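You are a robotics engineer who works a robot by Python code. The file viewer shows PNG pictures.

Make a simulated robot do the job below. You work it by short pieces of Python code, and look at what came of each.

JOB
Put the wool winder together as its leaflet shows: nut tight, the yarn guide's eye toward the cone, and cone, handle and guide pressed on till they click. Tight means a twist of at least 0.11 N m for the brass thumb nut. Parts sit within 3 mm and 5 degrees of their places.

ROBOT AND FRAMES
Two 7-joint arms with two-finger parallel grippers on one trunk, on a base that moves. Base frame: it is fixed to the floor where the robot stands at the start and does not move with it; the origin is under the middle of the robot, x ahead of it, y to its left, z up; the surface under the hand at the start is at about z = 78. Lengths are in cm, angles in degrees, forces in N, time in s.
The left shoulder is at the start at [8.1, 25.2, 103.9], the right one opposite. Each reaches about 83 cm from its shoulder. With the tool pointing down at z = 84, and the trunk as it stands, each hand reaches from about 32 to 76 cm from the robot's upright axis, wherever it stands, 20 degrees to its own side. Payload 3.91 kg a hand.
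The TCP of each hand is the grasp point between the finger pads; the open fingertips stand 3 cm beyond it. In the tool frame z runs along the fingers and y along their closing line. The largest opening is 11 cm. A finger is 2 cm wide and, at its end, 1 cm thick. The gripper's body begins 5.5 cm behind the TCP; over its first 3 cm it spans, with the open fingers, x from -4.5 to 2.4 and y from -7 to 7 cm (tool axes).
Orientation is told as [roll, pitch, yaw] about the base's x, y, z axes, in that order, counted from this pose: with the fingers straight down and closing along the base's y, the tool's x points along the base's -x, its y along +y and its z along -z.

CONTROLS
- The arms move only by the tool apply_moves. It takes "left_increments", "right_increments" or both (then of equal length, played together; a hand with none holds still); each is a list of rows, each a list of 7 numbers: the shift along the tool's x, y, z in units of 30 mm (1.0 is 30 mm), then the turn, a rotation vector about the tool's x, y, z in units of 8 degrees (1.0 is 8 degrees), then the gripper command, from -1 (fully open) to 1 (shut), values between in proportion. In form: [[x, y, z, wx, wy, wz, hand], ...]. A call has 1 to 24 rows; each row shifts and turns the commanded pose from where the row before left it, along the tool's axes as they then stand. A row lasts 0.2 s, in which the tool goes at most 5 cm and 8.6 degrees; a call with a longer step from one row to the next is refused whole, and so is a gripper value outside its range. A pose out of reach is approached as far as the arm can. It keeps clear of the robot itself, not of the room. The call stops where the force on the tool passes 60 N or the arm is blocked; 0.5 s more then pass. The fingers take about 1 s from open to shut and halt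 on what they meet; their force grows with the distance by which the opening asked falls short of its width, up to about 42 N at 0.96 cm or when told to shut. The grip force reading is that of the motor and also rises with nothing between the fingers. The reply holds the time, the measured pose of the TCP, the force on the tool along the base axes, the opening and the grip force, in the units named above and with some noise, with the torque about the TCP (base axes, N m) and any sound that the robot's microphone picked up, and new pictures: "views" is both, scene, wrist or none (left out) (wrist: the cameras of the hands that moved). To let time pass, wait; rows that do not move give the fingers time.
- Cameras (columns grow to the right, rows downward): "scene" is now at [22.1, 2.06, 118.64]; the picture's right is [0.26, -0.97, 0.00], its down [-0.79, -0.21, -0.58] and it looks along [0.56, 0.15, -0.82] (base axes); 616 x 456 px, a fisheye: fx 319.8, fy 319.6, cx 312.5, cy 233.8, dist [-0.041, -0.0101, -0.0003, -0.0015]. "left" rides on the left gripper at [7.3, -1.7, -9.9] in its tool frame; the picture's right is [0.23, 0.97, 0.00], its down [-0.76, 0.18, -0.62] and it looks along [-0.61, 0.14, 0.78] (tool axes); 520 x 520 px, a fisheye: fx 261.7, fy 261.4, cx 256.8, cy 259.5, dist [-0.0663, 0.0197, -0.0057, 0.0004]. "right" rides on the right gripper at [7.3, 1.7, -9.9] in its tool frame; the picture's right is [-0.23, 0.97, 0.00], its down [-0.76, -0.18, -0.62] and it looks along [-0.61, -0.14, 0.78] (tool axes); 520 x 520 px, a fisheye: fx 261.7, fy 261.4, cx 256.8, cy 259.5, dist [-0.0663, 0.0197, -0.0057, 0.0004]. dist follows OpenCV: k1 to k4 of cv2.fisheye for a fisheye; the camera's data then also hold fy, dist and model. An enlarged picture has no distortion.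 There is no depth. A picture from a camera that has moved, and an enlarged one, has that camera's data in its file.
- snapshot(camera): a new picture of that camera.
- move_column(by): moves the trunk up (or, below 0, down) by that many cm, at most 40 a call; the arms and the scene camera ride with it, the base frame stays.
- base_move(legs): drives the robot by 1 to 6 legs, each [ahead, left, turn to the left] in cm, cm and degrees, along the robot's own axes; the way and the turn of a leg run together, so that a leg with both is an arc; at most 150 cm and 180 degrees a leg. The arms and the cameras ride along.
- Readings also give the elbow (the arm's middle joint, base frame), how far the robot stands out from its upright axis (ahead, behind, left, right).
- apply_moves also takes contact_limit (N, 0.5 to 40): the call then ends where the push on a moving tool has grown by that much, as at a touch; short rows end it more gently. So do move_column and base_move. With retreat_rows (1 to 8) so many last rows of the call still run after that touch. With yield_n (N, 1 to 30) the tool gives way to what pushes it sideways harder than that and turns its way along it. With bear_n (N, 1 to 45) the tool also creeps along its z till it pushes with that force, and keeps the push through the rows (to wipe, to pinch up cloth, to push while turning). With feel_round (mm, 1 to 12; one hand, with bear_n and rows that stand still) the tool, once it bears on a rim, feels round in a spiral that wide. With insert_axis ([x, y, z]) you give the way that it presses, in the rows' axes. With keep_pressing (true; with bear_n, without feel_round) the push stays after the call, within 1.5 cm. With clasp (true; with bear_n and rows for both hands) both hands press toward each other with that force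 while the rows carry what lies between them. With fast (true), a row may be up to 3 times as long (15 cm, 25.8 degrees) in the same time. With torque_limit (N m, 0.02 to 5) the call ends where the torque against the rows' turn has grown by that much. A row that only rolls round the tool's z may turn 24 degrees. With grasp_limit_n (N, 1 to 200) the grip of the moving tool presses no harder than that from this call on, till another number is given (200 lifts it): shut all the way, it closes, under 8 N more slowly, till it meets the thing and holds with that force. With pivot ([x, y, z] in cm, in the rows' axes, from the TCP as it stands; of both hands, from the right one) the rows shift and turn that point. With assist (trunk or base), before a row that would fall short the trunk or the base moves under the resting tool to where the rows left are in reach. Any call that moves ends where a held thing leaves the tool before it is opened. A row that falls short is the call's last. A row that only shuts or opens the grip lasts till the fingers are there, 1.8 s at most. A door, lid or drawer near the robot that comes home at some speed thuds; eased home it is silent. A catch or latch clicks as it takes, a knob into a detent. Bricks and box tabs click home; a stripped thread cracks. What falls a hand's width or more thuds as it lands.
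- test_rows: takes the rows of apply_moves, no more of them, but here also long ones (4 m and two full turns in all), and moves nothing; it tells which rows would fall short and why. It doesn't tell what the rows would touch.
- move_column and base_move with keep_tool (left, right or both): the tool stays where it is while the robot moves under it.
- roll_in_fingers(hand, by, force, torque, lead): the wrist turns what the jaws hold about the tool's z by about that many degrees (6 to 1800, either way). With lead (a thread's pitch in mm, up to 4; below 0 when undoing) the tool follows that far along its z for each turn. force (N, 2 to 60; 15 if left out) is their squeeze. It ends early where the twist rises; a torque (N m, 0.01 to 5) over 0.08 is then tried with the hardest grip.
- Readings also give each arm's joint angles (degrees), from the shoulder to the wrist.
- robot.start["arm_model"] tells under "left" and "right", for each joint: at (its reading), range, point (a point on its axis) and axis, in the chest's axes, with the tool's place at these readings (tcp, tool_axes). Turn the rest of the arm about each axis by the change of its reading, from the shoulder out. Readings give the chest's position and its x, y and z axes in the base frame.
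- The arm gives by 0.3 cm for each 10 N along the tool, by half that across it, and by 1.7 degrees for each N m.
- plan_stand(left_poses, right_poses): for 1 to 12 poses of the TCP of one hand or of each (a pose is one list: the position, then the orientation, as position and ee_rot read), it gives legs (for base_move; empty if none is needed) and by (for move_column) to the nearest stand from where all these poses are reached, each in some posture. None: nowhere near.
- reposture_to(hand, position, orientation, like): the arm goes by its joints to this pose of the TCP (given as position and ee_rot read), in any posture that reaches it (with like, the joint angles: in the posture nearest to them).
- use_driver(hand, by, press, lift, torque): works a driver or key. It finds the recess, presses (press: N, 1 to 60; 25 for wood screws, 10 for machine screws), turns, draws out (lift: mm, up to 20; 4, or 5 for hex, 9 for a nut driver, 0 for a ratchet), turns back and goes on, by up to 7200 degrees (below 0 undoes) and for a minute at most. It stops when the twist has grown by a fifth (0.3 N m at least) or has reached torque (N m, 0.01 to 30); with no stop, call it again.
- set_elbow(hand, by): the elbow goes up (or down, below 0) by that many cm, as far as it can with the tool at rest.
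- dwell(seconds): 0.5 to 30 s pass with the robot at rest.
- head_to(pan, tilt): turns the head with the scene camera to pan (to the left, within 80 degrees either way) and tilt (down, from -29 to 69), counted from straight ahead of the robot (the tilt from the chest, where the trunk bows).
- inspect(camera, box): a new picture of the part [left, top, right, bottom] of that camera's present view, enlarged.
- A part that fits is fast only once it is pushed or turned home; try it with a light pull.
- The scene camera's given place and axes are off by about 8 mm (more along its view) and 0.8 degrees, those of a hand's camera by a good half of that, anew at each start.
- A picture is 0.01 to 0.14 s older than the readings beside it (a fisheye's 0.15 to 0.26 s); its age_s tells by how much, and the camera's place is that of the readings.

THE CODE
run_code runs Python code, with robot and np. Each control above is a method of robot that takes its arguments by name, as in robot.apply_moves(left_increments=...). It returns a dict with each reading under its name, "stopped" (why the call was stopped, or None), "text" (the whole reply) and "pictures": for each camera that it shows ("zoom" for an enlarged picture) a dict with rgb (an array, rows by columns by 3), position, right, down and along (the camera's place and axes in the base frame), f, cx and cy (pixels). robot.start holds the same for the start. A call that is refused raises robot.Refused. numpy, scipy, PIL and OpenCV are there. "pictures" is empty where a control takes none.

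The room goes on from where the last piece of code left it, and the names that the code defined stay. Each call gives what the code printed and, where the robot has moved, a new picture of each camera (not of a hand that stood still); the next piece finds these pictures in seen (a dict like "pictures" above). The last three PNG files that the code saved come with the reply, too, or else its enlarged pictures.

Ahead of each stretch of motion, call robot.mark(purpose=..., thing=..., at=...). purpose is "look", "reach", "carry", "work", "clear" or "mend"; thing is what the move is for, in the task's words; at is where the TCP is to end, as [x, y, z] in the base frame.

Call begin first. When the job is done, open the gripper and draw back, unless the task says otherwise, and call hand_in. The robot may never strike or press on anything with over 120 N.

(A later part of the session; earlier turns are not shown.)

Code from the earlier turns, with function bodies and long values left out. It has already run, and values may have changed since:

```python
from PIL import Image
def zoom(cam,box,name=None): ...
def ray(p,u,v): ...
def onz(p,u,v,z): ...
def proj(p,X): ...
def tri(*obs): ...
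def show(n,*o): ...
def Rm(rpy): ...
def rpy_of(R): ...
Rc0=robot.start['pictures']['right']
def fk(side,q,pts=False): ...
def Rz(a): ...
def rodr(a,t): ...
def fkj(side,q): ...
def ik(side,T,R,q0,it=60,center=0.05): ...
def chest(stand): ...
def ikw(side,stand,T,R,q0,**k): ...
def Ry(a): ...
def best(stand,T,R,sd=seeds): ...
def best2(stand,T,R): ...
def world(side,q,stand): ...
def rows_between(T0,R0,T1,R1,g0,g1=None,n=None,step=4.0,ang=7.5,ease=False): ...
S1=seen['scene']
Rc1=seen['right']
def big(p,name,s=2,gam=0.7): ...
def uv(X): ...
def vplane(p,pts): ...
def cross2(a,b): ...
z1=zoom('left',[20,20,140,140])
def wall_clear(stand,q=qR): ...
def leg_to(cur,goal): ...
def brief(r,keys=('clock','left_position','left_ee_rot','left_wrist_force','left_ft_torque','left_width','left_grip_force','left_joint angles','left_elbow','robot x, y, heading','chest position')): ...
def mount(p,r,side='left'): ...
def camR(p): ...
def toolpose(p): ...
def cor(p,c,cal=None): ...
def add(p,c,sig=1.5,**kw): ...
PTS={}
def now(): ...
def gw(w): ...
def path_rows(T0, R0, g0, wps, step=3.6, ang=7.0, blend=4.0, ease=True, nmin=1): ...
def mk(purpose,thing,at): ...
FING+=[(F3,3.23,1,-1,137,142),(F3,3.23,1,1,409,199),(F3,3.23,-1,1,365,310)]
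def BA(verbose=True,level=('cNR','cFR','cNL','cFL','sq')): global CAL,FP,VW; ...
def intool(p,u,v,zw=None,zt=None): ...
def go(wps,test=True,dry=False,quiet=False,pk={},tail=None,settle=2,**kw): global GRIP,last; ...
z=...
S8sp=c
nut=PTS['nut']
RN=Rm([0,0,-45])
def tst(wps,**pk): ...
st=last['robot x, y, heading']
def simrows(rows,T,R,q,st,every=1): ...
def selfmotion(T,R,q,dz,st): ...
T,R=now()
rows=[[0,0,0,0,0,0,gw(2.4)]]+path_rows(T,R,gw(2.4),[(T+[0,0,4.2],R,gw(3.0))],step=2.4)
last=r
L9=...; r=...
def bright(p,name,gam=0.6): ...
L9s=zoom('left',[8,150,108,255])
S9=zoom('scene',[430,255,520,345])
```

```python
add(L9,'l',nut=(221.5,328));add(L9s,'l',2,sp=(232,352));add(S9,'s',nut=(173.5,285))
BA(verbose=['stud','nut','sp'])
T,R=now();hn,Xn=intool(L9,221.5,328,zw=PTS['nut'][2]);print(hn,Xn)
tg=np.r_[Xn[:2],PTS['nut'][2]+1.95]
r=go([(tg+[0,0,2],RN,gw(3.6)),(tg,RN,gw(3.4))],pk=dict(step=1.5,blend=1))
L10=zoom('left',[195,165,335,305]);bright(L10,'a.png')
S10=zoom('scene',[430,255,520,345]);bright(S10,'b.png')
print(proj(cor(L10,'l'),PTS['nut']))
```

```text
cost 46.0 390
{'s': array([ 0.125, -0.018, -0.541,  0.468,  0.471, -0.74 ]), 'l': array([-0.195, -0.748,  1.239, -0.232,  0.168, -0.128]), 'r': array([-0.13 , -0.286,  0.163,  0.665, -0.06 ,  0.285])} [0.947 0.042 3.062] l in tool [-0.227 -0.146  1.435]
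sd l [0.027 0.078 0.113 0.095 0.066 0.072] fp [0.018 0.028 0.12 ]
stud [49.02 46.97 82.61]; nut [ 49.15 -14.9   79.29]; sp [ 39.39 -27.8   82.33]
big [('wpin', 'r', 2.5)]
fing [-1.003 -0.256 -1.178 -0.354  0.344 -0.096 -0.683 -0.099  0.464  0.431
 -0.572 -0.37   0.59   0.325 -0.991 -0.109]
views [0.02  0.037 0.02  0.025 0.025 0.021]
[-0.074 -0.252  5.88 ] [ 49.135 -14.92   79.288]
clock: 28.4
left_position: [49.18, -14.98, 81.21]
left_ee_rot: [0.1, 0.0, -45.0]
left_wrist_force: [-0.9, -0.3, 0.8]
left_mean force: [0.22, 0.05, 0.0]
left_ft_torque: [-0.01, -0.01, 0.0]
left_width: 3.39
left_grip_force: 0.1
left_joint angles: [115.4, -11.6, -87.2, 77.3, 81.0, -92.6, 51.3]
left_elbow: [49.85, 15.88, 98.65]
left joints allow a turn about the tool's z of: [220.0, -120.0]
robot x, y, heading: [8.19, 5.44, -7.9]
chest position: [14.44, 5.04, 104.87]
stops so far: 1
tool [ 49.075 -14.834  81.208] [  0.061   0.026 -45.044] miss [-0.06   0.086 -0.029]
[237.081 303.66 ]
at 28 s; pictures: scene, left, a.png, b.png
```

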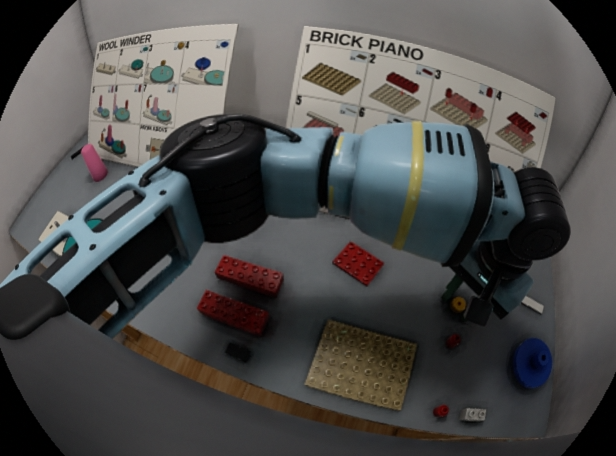

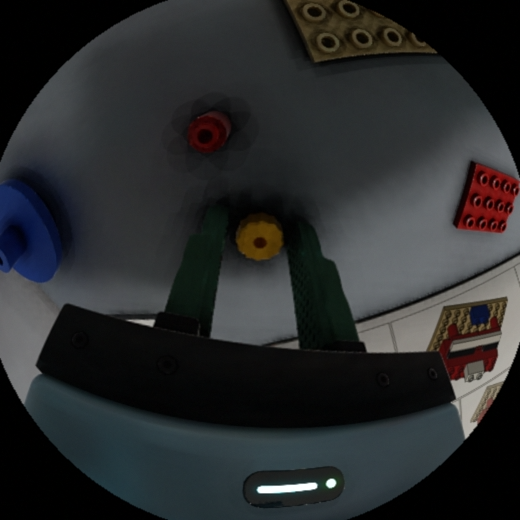

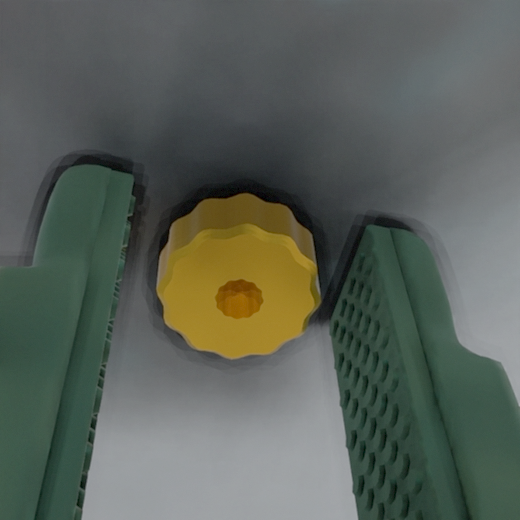

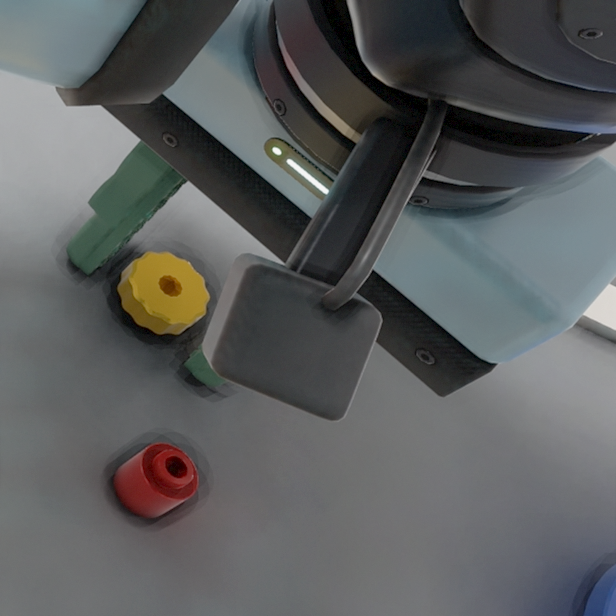

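```python
add(L10,'l',nut=(239.5,299));add(S10,'s',nut=(170.5,286))
FING+=[(L10,3.39,1,-1,133,175),(L10,3.39,1,1,368,226),(L10,3.39,-1,1,331,322)]
BA(verbose=['stud','nut','sp'])
hn,Xn=intool(L10,239.5,299,zw=PTS['nut'][2]);print(hn)
if abs(hn[0])<0.15:
    r=robot.apply_moves(left_increments=[[float(hn[0])/3,0,0,0,0,0,gw(3.0)],[0,0,0,0,0,0,1],[0,0,0,0,0,0,1]]);GRIP=1.0;last=r;brief(r)
    L11=zoom('left',[195,165,335,305]);bright(L11,'a.png')
```

```text
cost 48.2 412
{'s': array([ 0.13 , -0.031, -0.538,  0.46 ,  0.444, -0.723]), 'l': array([-0.201, -0.723,  1.201, -0.22 ,  0.179, -0.115]), 'r': array([-0.1  , -0.277,  0.158,  0.681, -0.054,  0.282])} [0.942 0.058 3.04 ] l in tool [-0.224 -0.154  1.39 ]
sd l [0.024 0.076 0.109 0.094 0.065 0.072] fp [0.017 0.022 0.118]
stud [49.01 46.96 82.65]; nut [ 49.16 -14.88  79.25]; sp [ 39.38 -27.74  82.38]
big [('wpin', 'r', 2.5)]
fing [-1.147 -0.293 -1.317 -0.673  0.557 -0.118 -0.319 -0.377  0.244  0.366
 -0.298 -0.339  0.342  0.252 -0.678 -0.066  0.433  0.352 -0.365 -0.315
 -0.692  0.589]
views [0.024 0.033 0.021 0.026 0.025 0.021]
[-0.059  0.031  1.956]
clock: 29.4
left_position: [49.18, -14.98, 81.22]
left_ee_rot: [0.1, 0.0, -45.0]
left_wrist_force: [0.3, 1.1, -0.1]
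left_mean force: [0.15, 0.5, -0.35]
left_ft_torque: [0.0, 0.01, 0.0]
left_width: 2.16
left_grip_force: 42.0
left_joint angles: [115.4, -11.6, -87.2, 77.4, 81.0, -92.7, 51.3]
left_elbow: [49.85, 15.88, 98.65]
left joints allow a turn about the tool's z of: [220.0, -120.0]
robot x, y, heading: [8.19, 5.44, -7.9]
chest position: [14.44, 5.05, 104.87]
stops so far: 1
at 29 s; pictures: scene, left, a.png
```

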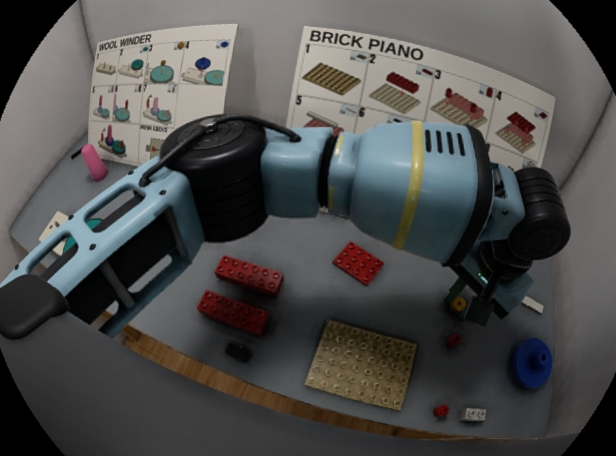

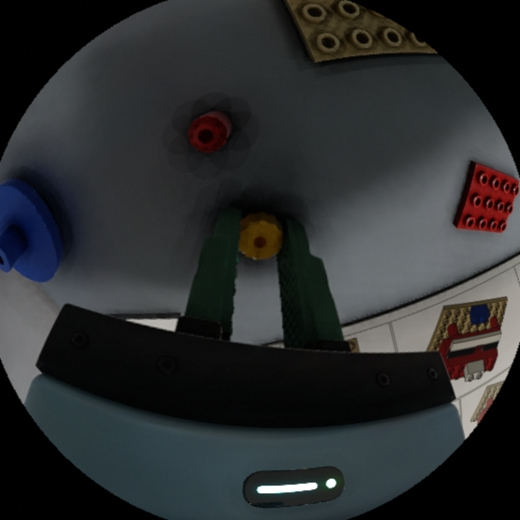

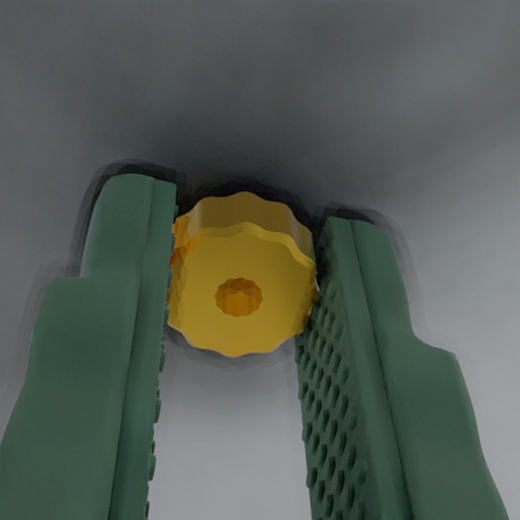

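```python
T,R=now();stud=PTS['stud'];RS=Rm([0,0,-15])
tg=np.r_[stud[:2],88.8]
mk('carry','brass thumb nut',np.r_[stud[:2],86.0])
r=go([(T+[0,0,7],R),(np.array([51,25,90]),Rm([0,0,-27])),(tg+[0,-1.5,1.2],RS),(tg,RS)],pk=dict(step=4.3,blend=5))
L12=zoom('left',[195,150,335,290]);bright(L12,'a.png',0.8)
S12=zoom('scene',[38,195,128,285],'b.png')
L12b=zoom('left',[335,160,465,290],'c.png')
print(proj(cor(L12,'l'),PTS['stud']),proj(cor(S12,'s'),PTS['stud']))
for n in ('post','sq','cNL','cFL'): print(n,proj(cor(L12b,'l'),PTS[n]))
```

```text
clock: 33.5
left_position: [49.14, 46.89, 88.54]
left_ee_rot: [-0.4, 0.1, -15.1]
left_wrist_force: [0.3, -0.5, -0.2]
left_mean force: [0.2, 0.23, -1.07]
left_ft_torque: [0.02, 0.04, 0.03]
left_width: 2.16
left_grip_force: 42.1
left_joint angles: [113.0, 97.2, -72.8, 125.8, 95.4, -94.5, 21.8]
left_elbow: [22.98, 62.83, 104.58]
left joints allow a turn about the tool's z of: [190.0, -150.0]
robot x, y, heading: [8.2, 5.44, -7.9]
chest position: [14.63, 5.0, 104.82]
stops so far: 1
tool [49.023 46.986 88.418] [ -0.456   0.226 -14.928] miss [ 0.011  0.022 -0.382]
[236.771 232.41 ] [356.231 303.435]
post [147.543 337.498]
sq [299.11  291.057]
cNL [441.957 179.425]
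cFL [269.873 389.784]
at 34 s; pictures: scene, left, a.png, b.png, c.png
```

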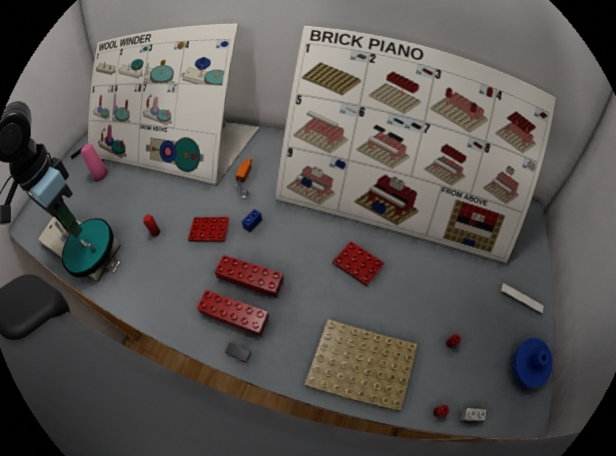

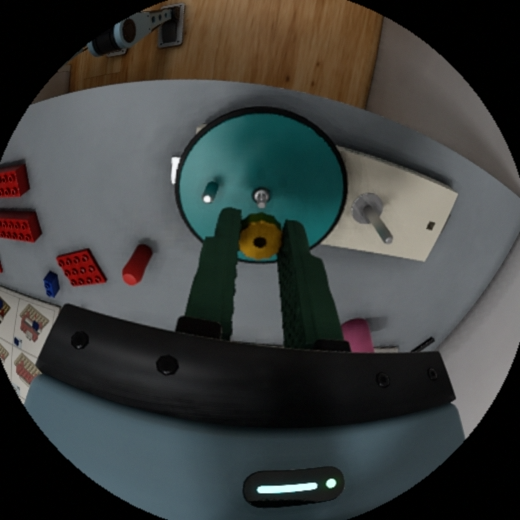

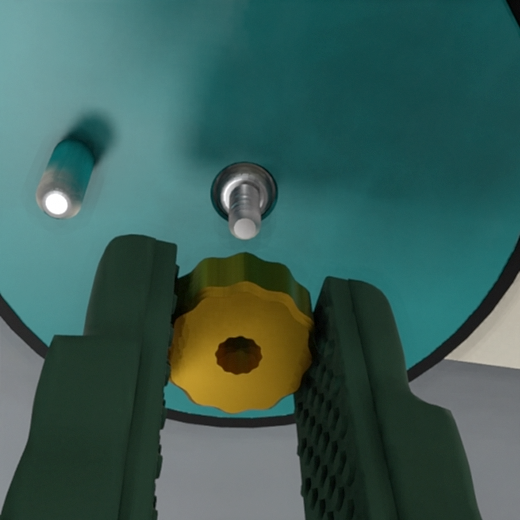

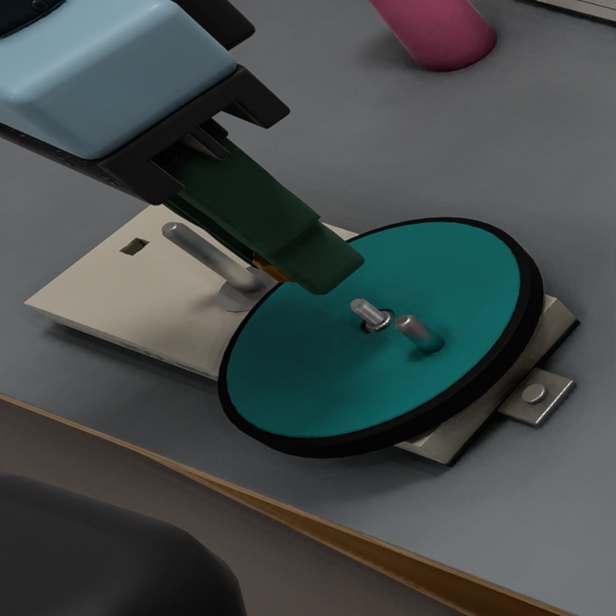

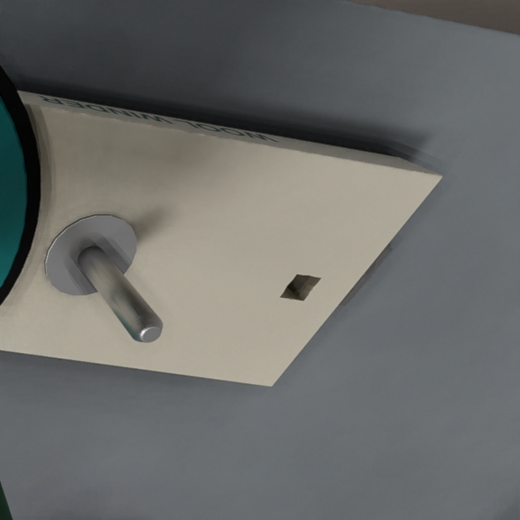

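```python
add(L12,'l',stud=(245,229),crank=(57,203));add(S12,'s',stud=(356,303),crank=(404,321),post=(169,229),sq=(134,246),cNL=(24,302))
add(L12b,'l',post=(150,334),postw=(90,255),sq=(301,287),cNL=(443,177),cFL=(272,386))
BA(verbose=['stud','post','sq','crank'])
T,R=now();hs,Xs=intool(L12,245,229,zw=PTS['stud'][2]);hn,_=intool(L12,238.5,355.5,zt=1.96);print(hs,Xs,hn)
RS=Rm([0,0,rpy_of(R)[2]])
xy=(Xs-RS@np.r_[hn[:2],0])[:2]
tg=np.r_[xy,85.3]
r=go([(np.r_[xy,87.2],RS),(tg,RS)],pk=dict(step=0.4,blend=0.3),contact_limit=2.5)
L13=zoom('left',[195,150,335,290]);bright(L13,'a.png',0.8)
S13=zoom('scene',[65,220,115,270],'b.png')
```

```text
cost 56.7 448
{'s': array([ 0.139, -0.041, -0.521,  0.421,  0.427, -0.75 ]), 'l': array([-0.209, -0.717,  1.225, -0.164,  0.211, -0.109]), 'r': array([-0.09 , -0.275,  0.18 ,  0.712, -0.052,  0.253])} [0.941 0.055 3.049] l in tool [-0.245 -0.157  1.405]
sd l [0.025 0.075 0.109 0.087 0.066 0.07 ] fp [0.017 0.022 0.118]
stud [49.   46.99 82.61]; post [50.51 55.29 84.34]; sq [51.9  62.59 79.86]; crank [48.19 43.88 83.12]
big [('wpin', 'r', 2.5), ('stud', 'l', -3.2)]
fing [-1.241 -0.339 -1.438 -0.718  0.592 -0.098 -0.258 -0.367  0.284  0.368
 -0.332 -0.347  0.399  0.259 -0.729 -0.08   0.472  0.351 -0.399 -0.322
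 -0.719  0.578]
views [0.036 0.035 0.02  0.018 0.029 0.019]
[0.069 0.155 5.804] [48.962 47.115 82.614] [-0.043  0.015  1.96 ]
clock: 35.9
left_position: [49.21, 47.04, 85.46]
left_ee_rot: [0.2, -0.1, -15.1]
left_wrist_force: [0.1, 0.4, -0.1]
left_mean force: [0.02, -0.54, -0.75]
left_ft_torque: [0.01, -0.02, 0.01]
left_width: 2.16
left_grip_force: 41.7
left_joint angles: [109.6, 97.6, -75.6, 126.6, 91.5, -89.2, 21.9]
left_elbow: [22.64, 63.13, 104.7]
left joints allow a turn about the tool's z of: [190.0, -150.0]
robot x, y, heading: [8.19, 5.44, -7.9]
chest position: [14.62, 5.01, 104.82]
stops so far: 1
tool [49.033 46.972 85.636] [  0.126  -0.1   -15.053] miss [ 0.117 -0.139  0.336]
at 36 s; pictures: scene, left, a.png, b.png
```

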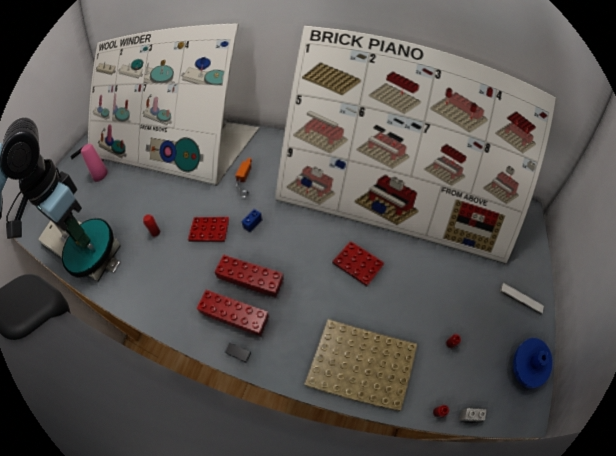

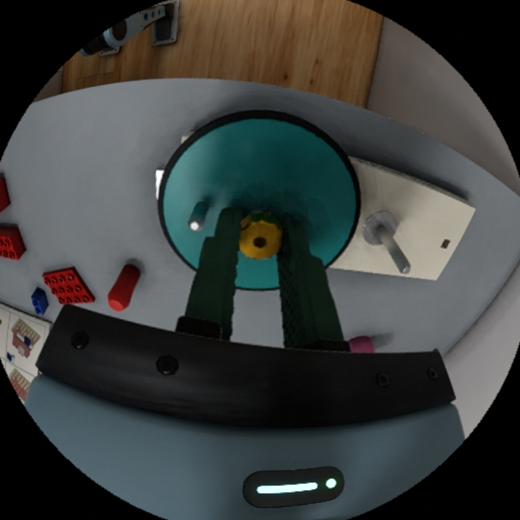

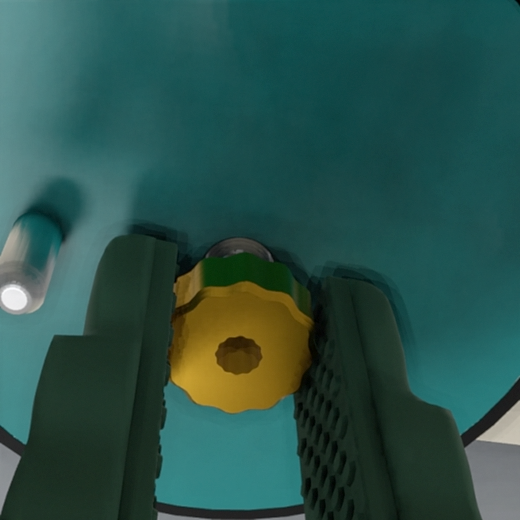

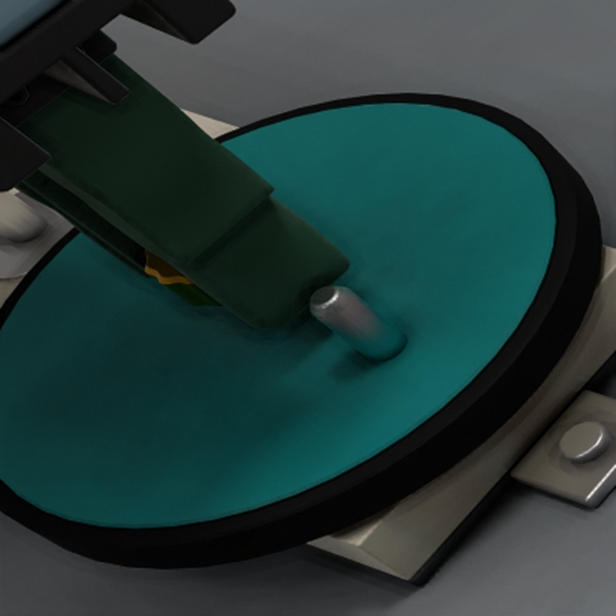

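```python
rows=[[0,0,0.15/3,0,0,0,1]]*7+[[0,0,0,0,0,0,1]]*2
r=robot.apply_moves(left_increments=rows,contact_limit=2.5);last=r;brief(r);T,R=now();print(T,rpy_of(R))
L14=zoom('left',[195,150,335,290]);bright(L14,'a.png',0.8)
S14=zoom('scene',[65,220,115,270],'b.png')
```

```text
clock: 37.0
left_position: [49.12, 47.01, 85.09]
left_ee_rot: [0.2, -0.1, -15.1]
left_wrist_force: [-0.3, 0.5, -0.4]
left_ft_torque: [-0.03, 0.04, -0.01]
left_width: 2.14
left_grip_force: 41.7
left_joint angles: [109.2, 97.7, -75.8, 126.6, 91.2, -88.7, 21.9]
left_elbow: [22.65, 62.94, 104.84]
left joints allow a turn about the tool's z of: [190.0, -150.0]
robot x, y, heading: [8.19, 5.44, -7.9]
chest position: [14.62, 5.01, 104.82]
stops so far: 1
stopped in row 3 (left hand): the force on the tool changed by as much as was asked; the commanded pose now lies on the row's line, as far along as the tool got
[49.058 46.945 85.229] [  0.241  -0.092 -14.956]
at 37 s; pictures: scene, a.png, b.png
```

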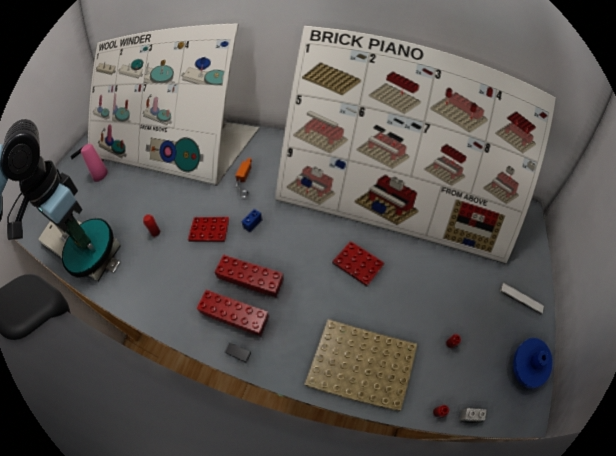

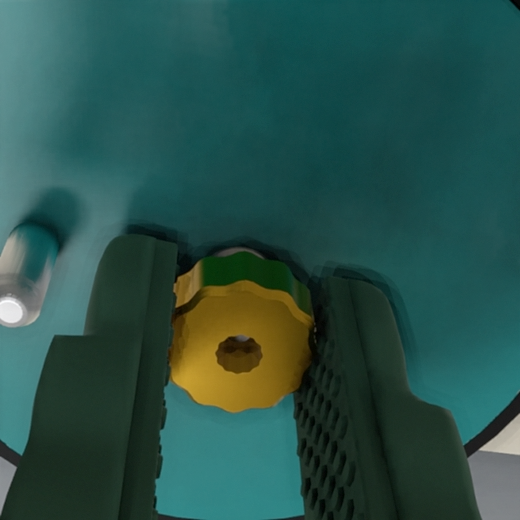

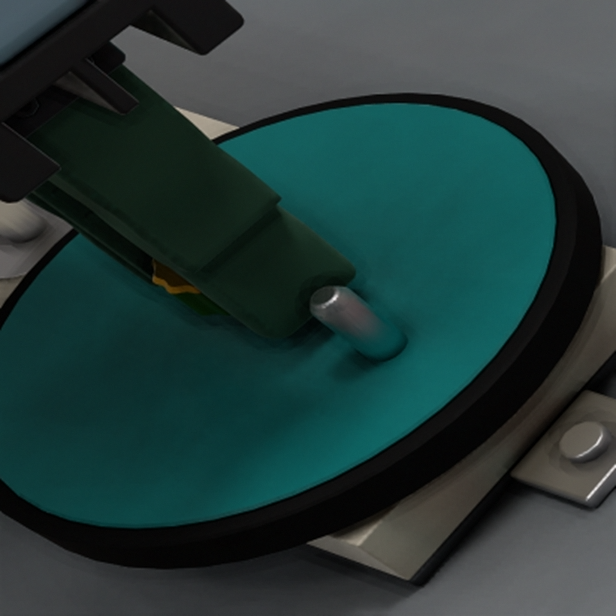

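```python
T14=T.copy()
mk('work','brass thumb nut',T-[0,0,0.45])
r=robot.roll_in_fingers(hand='left',by=720,force=15,torque=0.17,lead=1.0);last=r;brief(r);T,R=now();print(T,rpy_of(R))
L15=zoom('left',[195,150,335,290]);bright(L15,'a.png',0.8)
S15=zoom('scene',[65,220,115,270],'b.png')
```

```text
clock: 81.4
left_position: [49.17, 46.93, 85.05]
left_ee_rot: [0.1, -0.3, -16.0]
left_wrist_force: [0.2, -0.6, 0.9]
left_mean force: [0.12, -0.09, 0.09]
left_ft_torque: [0.02, 0.0, 0.01]
left_width: 3.49
left_grip_force: 0.0
left_joint angles: [55.5, 106.8, -31.5, 126.6, 97.5, -73.6, 19.9]
left_elbow: [23.45, 61.67, 112.21]
robot x, y, heading: [8.19, 5.44, -7.9]
chest position: [14.62, 5.0, 104.82]
stops so far: 1
fingers rolled: 720.0
strokes: 6
[49.027 46.983 84.911] [  0.072  -0.225 -15.847]
at 81 s; pictures: scene, left, a.png, b.png
```

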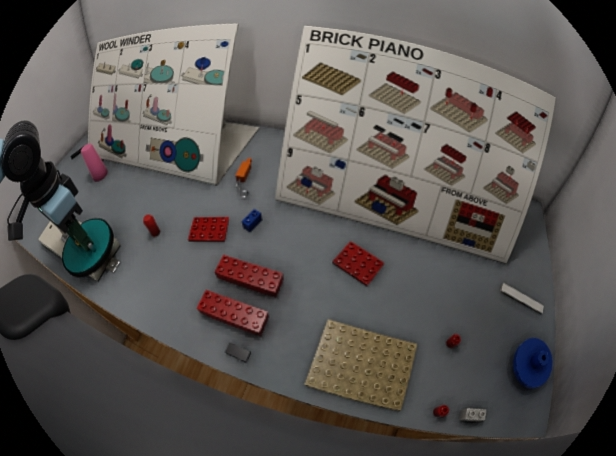

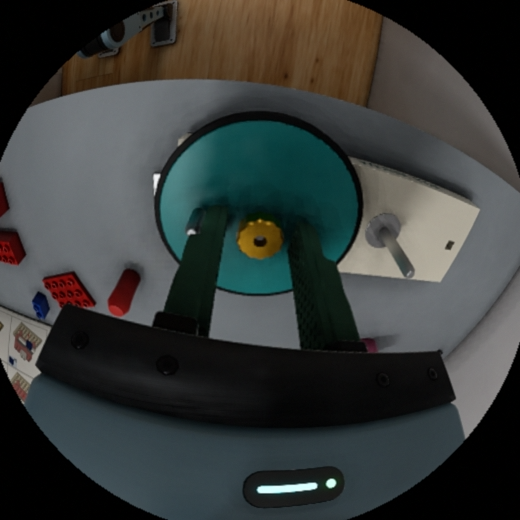

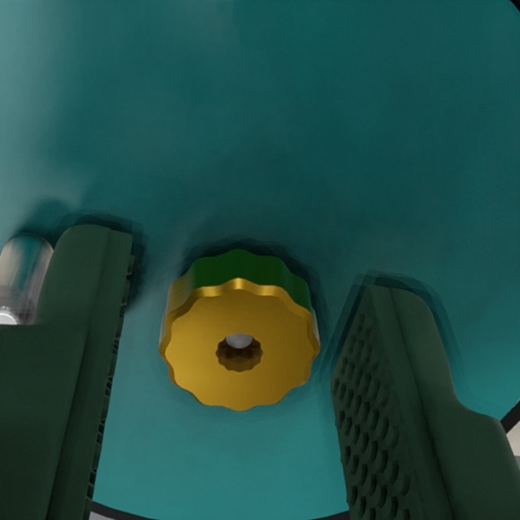

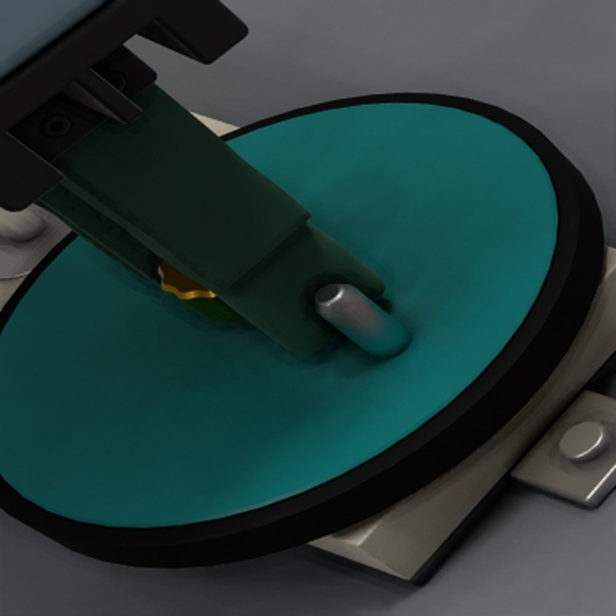

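```python
r=robot.roll_in_fingers(hand='left',by=1440,force=15,torque=0.17,lead=1.0);last=r;brief(r);T,R=now();print(T,rpy_of(R))
L16=zoom('left',[195,150,335,290]);bright(L16,'a.png',0.8)
S16=zoom('scene',[65,220,115,270],'b.png')
```

```text
clock: 142.2
left_position: [49.11, 47.02, 84.77]
left_ee_rot: [0.6, -0.1, 173.9]
left_wrist_force: [-0.1, -0.6, -0.6]
left_mean force: [-0.25, -0.26, 0.09]
left_ft_torque: [0.03, -0.01, 0.0]
left_width: 3.41
left_grip_force: 0.1
left_joint angles: [54.0, 107.0, -30.8, 126.0, 98.1, -72.8, -150.9]
left_elbow: [23.61, 61.8, 112.16]
robot x, y, heading: [8.19, 5.44, -7.9]
chest position: [14.62, 5.0, 104.82]
stops so far: 1
fingers rolled: 1070.0
strokes: 7
[49.128 47.04  84.746] [  0.506  -0.085 173.977]
at 142 s; pictures: scene, left, a.png, b.png
```

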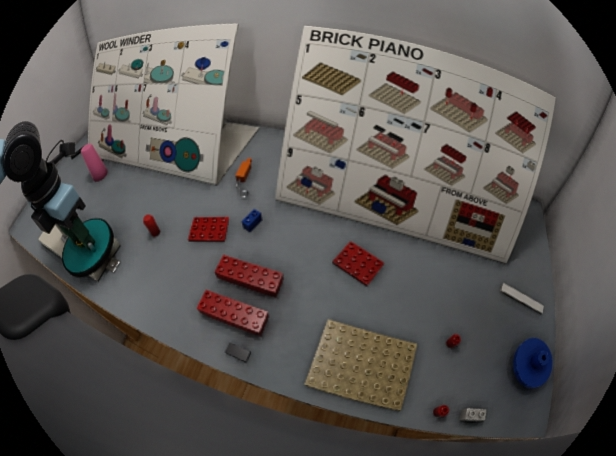

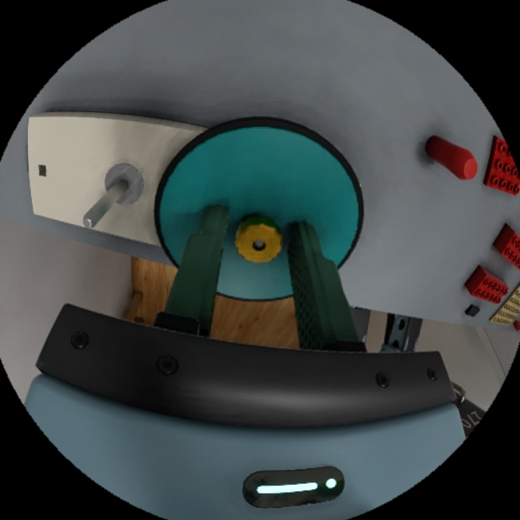

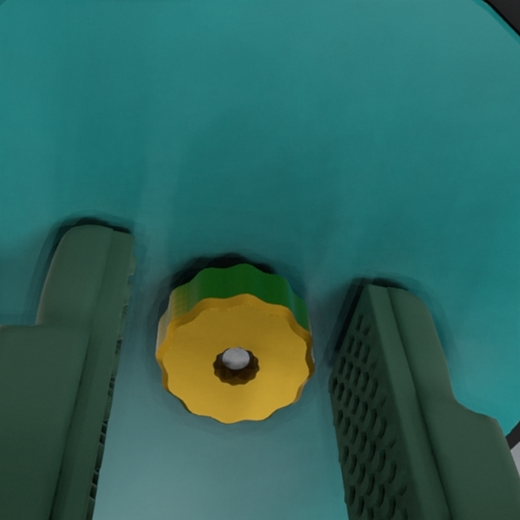

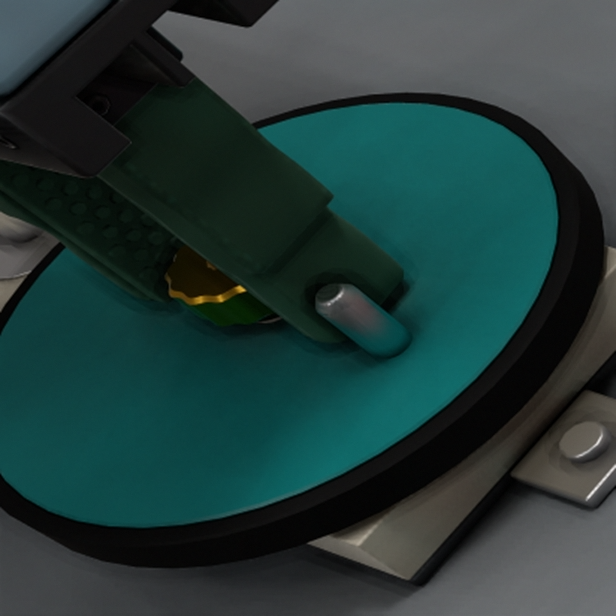

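```python
print({k:v for k,v in last.items() if k not in('pictures','text')});print(last['text'])
```

```text
{'stopped': None, 'clock': 142.2, 'left_position': [49.11, 47.02, 84.77], 'left_ee_rot': [0.6, -0.1, 173.9], 'left_wrist_force': [-0.1, -0.6, -0.6], 'left_mean force': [-0.25, -0.26, 0.09], 'left_ft_torque': [0.03, -0.01, 0.0], 'left_width': 3.41, 'left_grip_force': 0.1, 'left_joint angles': [54.0, 107.0, -30.8, 126.0, 98.1, -72.8, -150.9], 'left_elbow': [23.61, 61.8, 112.16], 'right_position': [60.39, 2.87, 134.01], 'right_ee_rot': [43.6, -15.2, -26.7], 'right_wrist_force': [-0.7, 0.5, -0.4], 'right_mean force': [-0.09, 0.17, 0.02], 'right_ft_torque': [-0.01, -0.02, -0.02], 'right_width': 10.99, 'right_grip_force': 0.0, 'right_joint angles': [160.2, 4.8, -59.3, 54.6, -80.4, 90.5, -102.9], 'right_elbow': [38.34, -24.05, 124.93], 'trunk travel left (down, up)': [-29.8, 21.6], 'robot x, y, heading': [8.19, 5.44, -7.9], 'stands out': [54.7, 31.6, 64.9, 33.5], 'chest position': [14.62, 5.0, 104.82], 'chest axes': [[0.8243, -0.1131, -0.5548], [0.1359, 0.9907, 0.0], [0.5497, -0.0754, 0.832]], 'head pan, tilt': [15.2, 54.6], 'stops so far': 1, 'fingers rolled': 1070.0, 'strokes': 7}
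clock: 142.2
left_position: [49.11, 47.02, 84.77]
left_ee_rot: [0.6, -0.1, 173.9]
left_wrist_force: [-0.1, -0.6, -0.6]
left_mean force: [-0.25, -0.26, 0.09]
left_ft_torque: [0.03, -0.01, 0.0]
left_width: 3.41
left_grip_force: 0.1
left_joint angles: [54.0, 107.0, -30.8, 126.0, 98.1, -72.8, -150.9]
left_elbow: [23.61, 61.8, 112.16]
right_position: [60.39, 2.87, 134.01]
right_ee_rot: [43.6, -15.2, -26.7]
right_wrist_force: [-0.7, 0.5, -0.4]
right_mean force: [-0.09, 0.17, 0.02]
right_ft_torque: [-0.01, -0.02, -0.02]
right_width: 10.99
right_grip_force: 0.0
right_joint angles: [160.2, 4.8, -59.3, 54.6, -80.4, 90.5, -102.9]
right_elbow: [38.34, -24.05, 124.93]
trunk travel left (down, up): [-29.8, 21.6]
robot x, y, heading: [8.19, 5.44, -7.9]
stands out: [54.7, 31.6, 64.9, 33.5]
chest position: [14.62, 5.0, 104.82]
chest axes: [[0.8243, -0.1131, -0.5548], [0.1359, 0.9907, 0.0], [0.5497, -0.0754, 0.832]]
head pan, tilt: [15.2, 54.6]
stops so far: 1
fingers rolled: 1070.0
strokes: 7
at 142 s; pictures: none, as the robot has not moved
```

```python
r=robot.roll_in_fingers(hand='left',by=360,force=15,torque=0.17,lead=1.0);last=r;brief(r);T,R=now();print(T,rpy_of(R))
L17=zoom('left',[195,150,335,290]);bright(L17,'a.png',0.8)
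S17=zoom('scene',[65,220,115,270],'b.png')
```

```text
clock: 171.4
left_position: [49.12, 47.11, 84.74]
left_ee_rot: [0.4, 0.0, 174.2]
left_wrist_force: [0.1, -0.5, 1.2]
left_mean force: [-0.12, -0.17, -0.21]
left_ft_torque: [0.02, 0.0, -0.02]
left_width: 3.5
left_grip_force: 0.1
left_joint angles: [54.3, 107.7, -31.5, 126.5, 98.2, -72.0, -150.7]
left_elbow: [23.14, 61.8, 112.88]
robot x, y, heading: [8.19, 5.44, -7.9]
chest position: [14.62, 5.0, 104.82]
stops so far: 1
fingers rolled: 360.0
strokes: 3
[48.973 46.952 84.71 ] [  0.341   0.084 174.159]
at 171 s; pictures: scene, a.png, b.png
```

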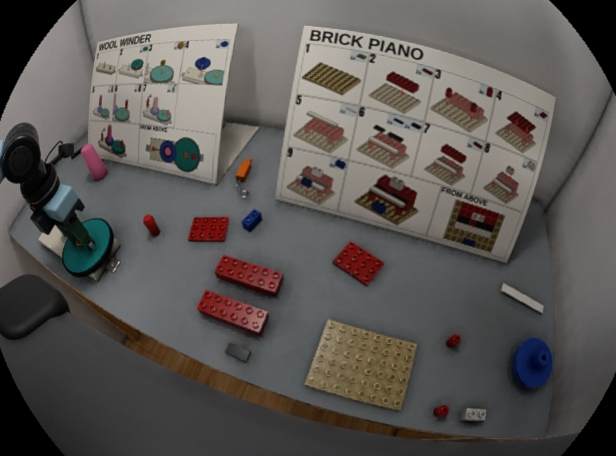

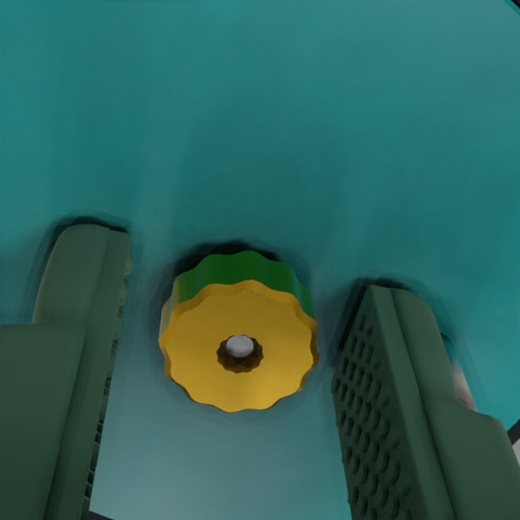

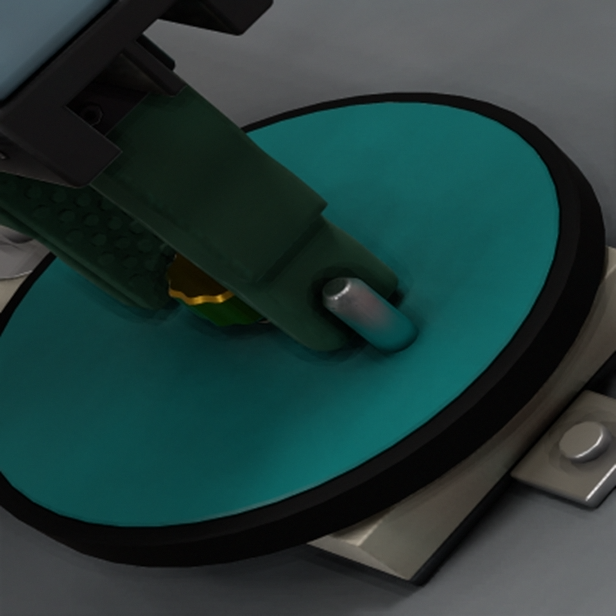

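```python
g=gw(2.95)
rows=[[0,0,0,0,0,0,g]]+[[0,0,0,0,0,-2.5,g]]*6+[[0,0,0,0,0,0,g],[0,0,0,0,0,0,1],[0,0,0,0,0,0,1],[0,0,0,0,0,0,1]]
r=robot.apply_moves(left_increments=rows,grasp_limit_n=30);GRIP=1.0;brief(r)
L18=zoom('left',[195,150,335,290]);bright(L18,'a.png',0.8)
r=robot.apply_moves(left_increments=[[0,0,0,0,0,0.25,1]]*22+[[0,0,0,0,0,0,1]]*2,torque_limit=0.15);last=r;brief(r)
L19=zoom('left',[195,150,335,290]);bright(L19,'b.png',0.8)
```

```text
clock: 174.6
left_position: [49.17, 47.14, 84.73]
left_ee_rot: [0.0, -0.3, -66.1]
left_wrist_force: [2.5, -0.5, 0.5]
left_mean force: [1.75, 0.47, -0.1]
left_ft_torque: [0.04, -0.1, -0.03]
left_width: 2.18
left_grip_force: 24.9
left_joint angles: [46.6, 112.3, -27.4, 126.6, 100.7, -66.4, -31.8]
left_elbow: [23.7, 60.76, 115.55]
left joints allow a turn about the tool's z of: [140.0, -230.0]
robot x, y, heading: [8.19, 5.44, -7.9]
chest position: [14.64, 5.01, 104.85]
stops so far: 1
clock: 176.3
left_position: [49.05, 47.07, 84.66]
left_ee_rot: [0.2, -0.7, -76.0]
left_wrist_force: [-0.7, 0.1, -0.3]
left_ft_torque: [-0.01, 0.04, -0.03]
left_width: 2.15
left_grip_force: 22.9
left_joint angles: [47.5, 111.8, -28.0, 126.5, 100.5, -66.8, -41.7]
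left_elbow: [23.47, 60.9, 115.09]
left joints allow a turn about the tool's z of: [130.0, -240.0]
robot x, y, heading: [8.19, 5.44, -7.9]
chest position: [14.62, 5.01, 104.85]
stops so far: 1
stopped in row 6 (left hand): the torque grew by the amount asked; the commanded pose is now the measured one
at 176 s; pictures: scene, left, a.png, b.png
```

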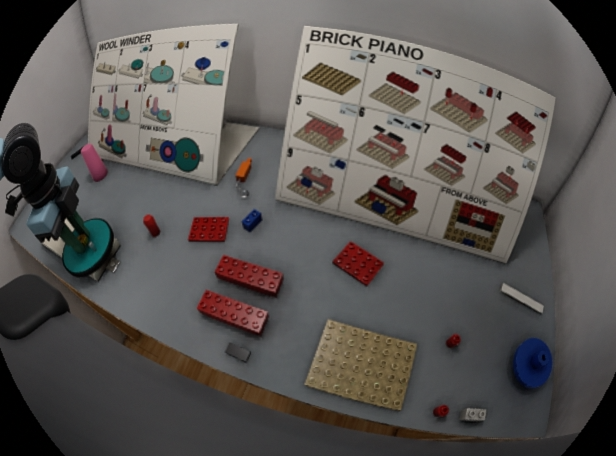

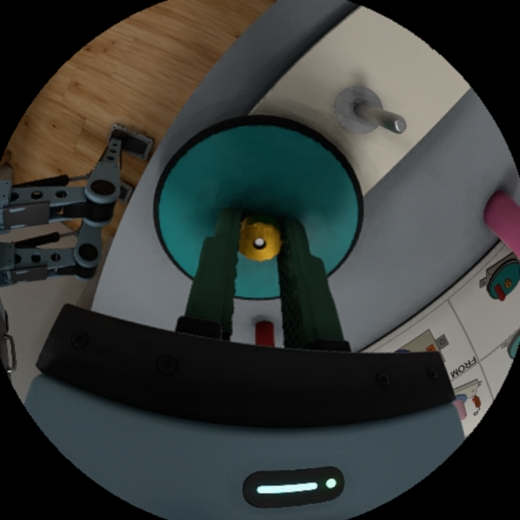

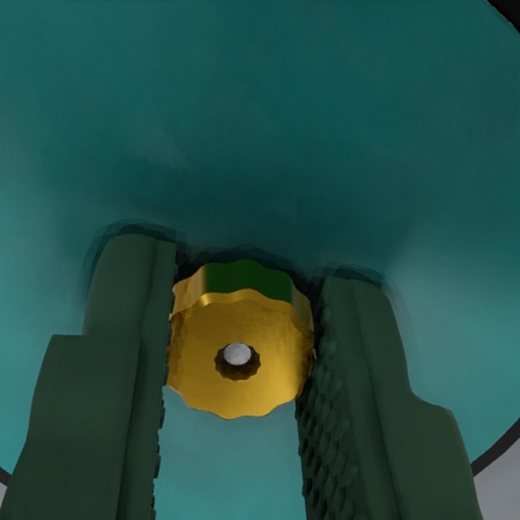

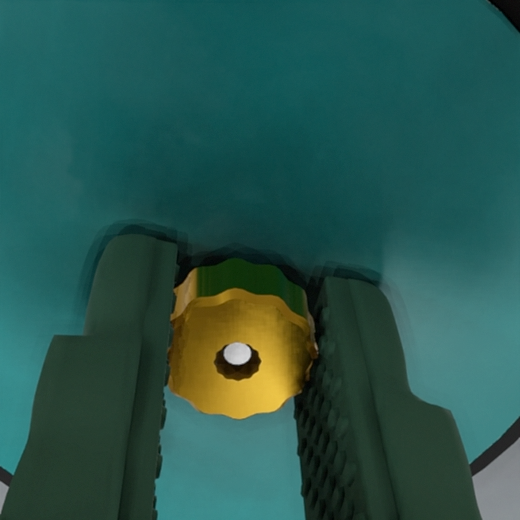

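```python
r=robot.apply_moves(left_increments=[[0,0,0,0,0,0,1]]*2,grasp_limit_n=200);print(r['left_ft_torque'],r['left_grip_force'],r['left_width'])
for i in range(7):
    r=robot.apply_moves(left_increments=[[0,0,0,0,0,0.19,1],[0,0,0,0,0,0,1]]);last=r
    print(r['left_ee_rot'],r['left_ft_torque'],r['left_wrist_force'],r['left_width'],r['stopped'],[ (k,v) for k,v in r.items() if 'sound' in k or 'heard' in k])
    if r['left_ft_torque'][2]>=0.16 or r['stopped']: break
r=robot.dwell(seconds=0.5);print(r['left_ft_torque'])
L20=zoom('left',[195,150,335,290]);bright(L20,'b.png',0.8)
```

```text
[0.02, 0.01, -0.18] 41.2 2.14
[0.2, -0.6, -76.7] [-0.04, -0.01, 0.19] [0.4, -0.5, 0.4] 2.11 None []
[-0.03, 0.03, 0.19]
at 178 s; pictures: scene, b.png
```

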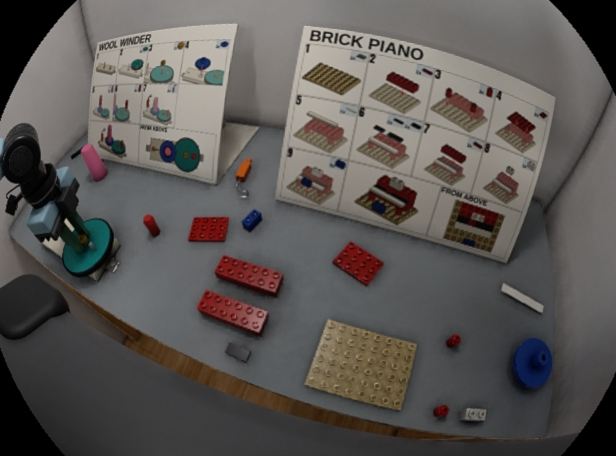

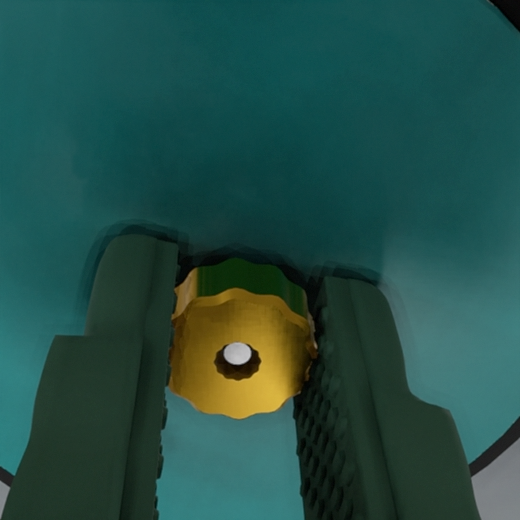

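```python
ur=np.array([np.cos(np.radians(-10.5)),np.sin(np.radians(-10.5)),0]);vr=np.array([-ur[1],ur[0],0])
for u,v in [(60,128),(52,186)]: print('floor scene',uv(onz(cor(z if isinstance(z,dict) else S1,'s'),u,v,0))) if isinstance(z,dict) else None
for u,v in [(830,795),(810,868)]: print('floor S1',uv(onz(cor(S1,'s'),u/2,v/2,0)))
for u,v in [(345,247),(368,355),(385,445)]: print('floor left',uv(onz(cor(z1,'l'),u,v,0)))
for u,v in [(264,40),(266,105),(313,117)]: print('Rc0 floor',uv(onz(cor(Rc0,'r'),u/2,v/2,0)))
A=vplane(cor(S1,'s'),[(1070/2,385/2),(1130/2,265/2),(1190/2,145/2)]);B=vplane(cor(Rc1,'r'),[(97/2,610/2),(118/2,690/2),(140/2,745/2)])
print('right corner',uv(cross2(A,B)))
print('table edge',uv(onz(cor(L9s,'l'),0,168,77.85)),uv(onz(cor(L9s,'l'),130,270,77.85)),uv(onz(cor(S8sp,'s'),326,0,77.85)),uv(onz(cor(S8sp,'s'),490,610,77.85)))
sp=PTS['sp'];print('spindle',sp,uv(sp))
p=cor(S8sp,'s')
print('hub',[np.linalg.norm((onz(p,u,v,sp[2])-sp)) for u,v in [(255,222),(345,270),(275,203),(320,292)]])
for zz in (79.5,79.8,80.1,80.4):
    P=np.array([onz(p,u,v,zz) for u,v in [(96,185),(160,120),(392,340),(325,414),(160,325),(300,195)]])
    A_=np.c_[2*P[:,:2],np.ones(len(P))];s=np.linalg.lstsq(A_,(P[:,:2]**2).sum(1),rcond=None)[0];print(zz,s[:2],np.sqrt(s[2]+s[0]**2+s[1]**2))
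```

```text
floor S1 [ 47.114 -29.385   0.   ]
floor S1 [ 32.011 -30.172   0.   ]
floor left [ 16.539 -29.387   0.   ]
floor left [ 33.407 -29.066   0.   ]
floor left [ 51.932 -29.285   0.   ]
Rc0 floor [-10.461 -41.24   -0.   ]
Rc0 floor [  9.165 -41.345   0.   ]
Rc0 floor [ 16.296 -29.825   0.   ]
[np.float64(-40.09735283149427), np.float64(-39.31097973945414), np.float64(-40.06830943673277)]
[np.float64(-52.520547013508846), np.float64(-52.873656178853246), np.float64(-52.65412771444851)]
right corner [ 81.305 -28.435   0.   ]
table edge [ 37.159 -26.608  77.85 ] [ 40.353 -26.74   77.85 ] [ 55.108 -26.79   77.85 ] [ 37.063 -26.724  77.85 ]
spindle [ 39.392 -27.746  82.353] [ 43.789 -20.103  82.353]
hub [np.float64(1.1062427639000416), np.float64(1.1746901793563813), np.float64(1.1217640881070976), np.float64(1.1780912375882084)]
79.5 [ 39.437 -28.177] 3.9292621079681305
79.8 [ 39.366 -27.927] 3.899493512502055
80.1 [ 39.294 -27.678] 3.8697249170359256
80.4 [ 39.223 -27.428] 3.8399563215695642
at 178 s; pictures: none, as the robot has not moved
```

```python
qR=last['right_joint angles']
def wall_clear(stand,q=None):
    t,r,P=world('right',qR,stand)
    pts=[(P[1],6.5),(P[3],8),(P[5],6),(t,9),(t+r@[7.3,1.7,-9.9],4)]+[(P[1]+(P[3]-P[1])*s,6) for s in(.2,.4,.6,.8)]
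    m=99
    for p,rad in pts:
        u,v=p@ur,p@vr
        du=max(12-u,0);dv=v+29.3
        d=np.hypot(du,max(dv,0)) if (du>0 or dv>0) else dv
        m=min(m,d-rad,v+41-rad,81-u-rad)
    return m
def arc(cur,leg,s):
    a=np.radians(leg[2])*s
    V=np.eye(2) if abs(a)<1e-6 else np.array([[np.sin(a),-(1-np.cos(a))],[1-np.cos(a),np.sin(a)]])/a
    d=Rz(cur[2])[:2,:2]@V@(np.array(leg[:2])*s);return np.r_[np.array(cur[:2])+d,cur[2]+leg[2]*s]
cur=last['robot x, y, heading'];print('now',wall_clear(cur),'at the stop',wall_clear((1.2,0,-4.8)))
RSP=Rm([0,0,-100.5])
for B in [(9,22,-54),(8,20,-50),(10,21,-50),(12,21,-52),(12,23,-57),(8,18,-45)]:
    leg=leg_to(cur,B);cl=[wall_clear(arc(cur,leg,s)) for s in np.linspace(0,1,9)]
    s,q,P=best2(B,np.r_[sp[:2],83.3],RSP)
    print(B,leg,'wall min %.1f end %.1f'%(min(cl),cl[-1]),'margin %.0f'%s,np.round(q),np.round(P[3]))
```

```text
now 4.288706935152458 at the stop -1.2516534465586755
(9, 22, -54) [-8.0, 15.0, -46.1] wall min 0.5 end 2.8 margin 21 [122.  -2. -90.  60.  88. -89.  16.] [ 50.   1. 103.]
(8, 20, -50) [-7.4, 12.9, -42.1] wall min -0.0 end 1.2 margin 19 [122.  -4. -90.  61.  88. -89.  14.] [ 49.   1. 103.]
(10, 21, -50) [-6.1, 14.8, -42.1] wall min 1.0 end 2.6 margin 15 [121.  -8. -90.  57.  88. -89.  14.] [ 50.   1. 103.]
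(12, 21, -52) [-4.6, 15.8, -44.1] wall min 1.0 end 2.7 margin 17 [122.  -6. -90.  61.  88. -89.  19.] [ 52.   0. 103.]
(12, 23, -57) [-6.4, 17.4, -49.1] wall min 1.0 end 4.1 margin 22 [122.  -1. -90.  62.  88. -89.  20.] [ 52.   0. 103.]
(8, 18, -45) [-5.9, 11.4, -37.1] wall min -0.1 end 0.4 margin 14 [122.  -9. -90.  60.  88. -89.  13.] [ 49.   2. 103.]
at 178 s; pictures: none, as the robot has not moved
```

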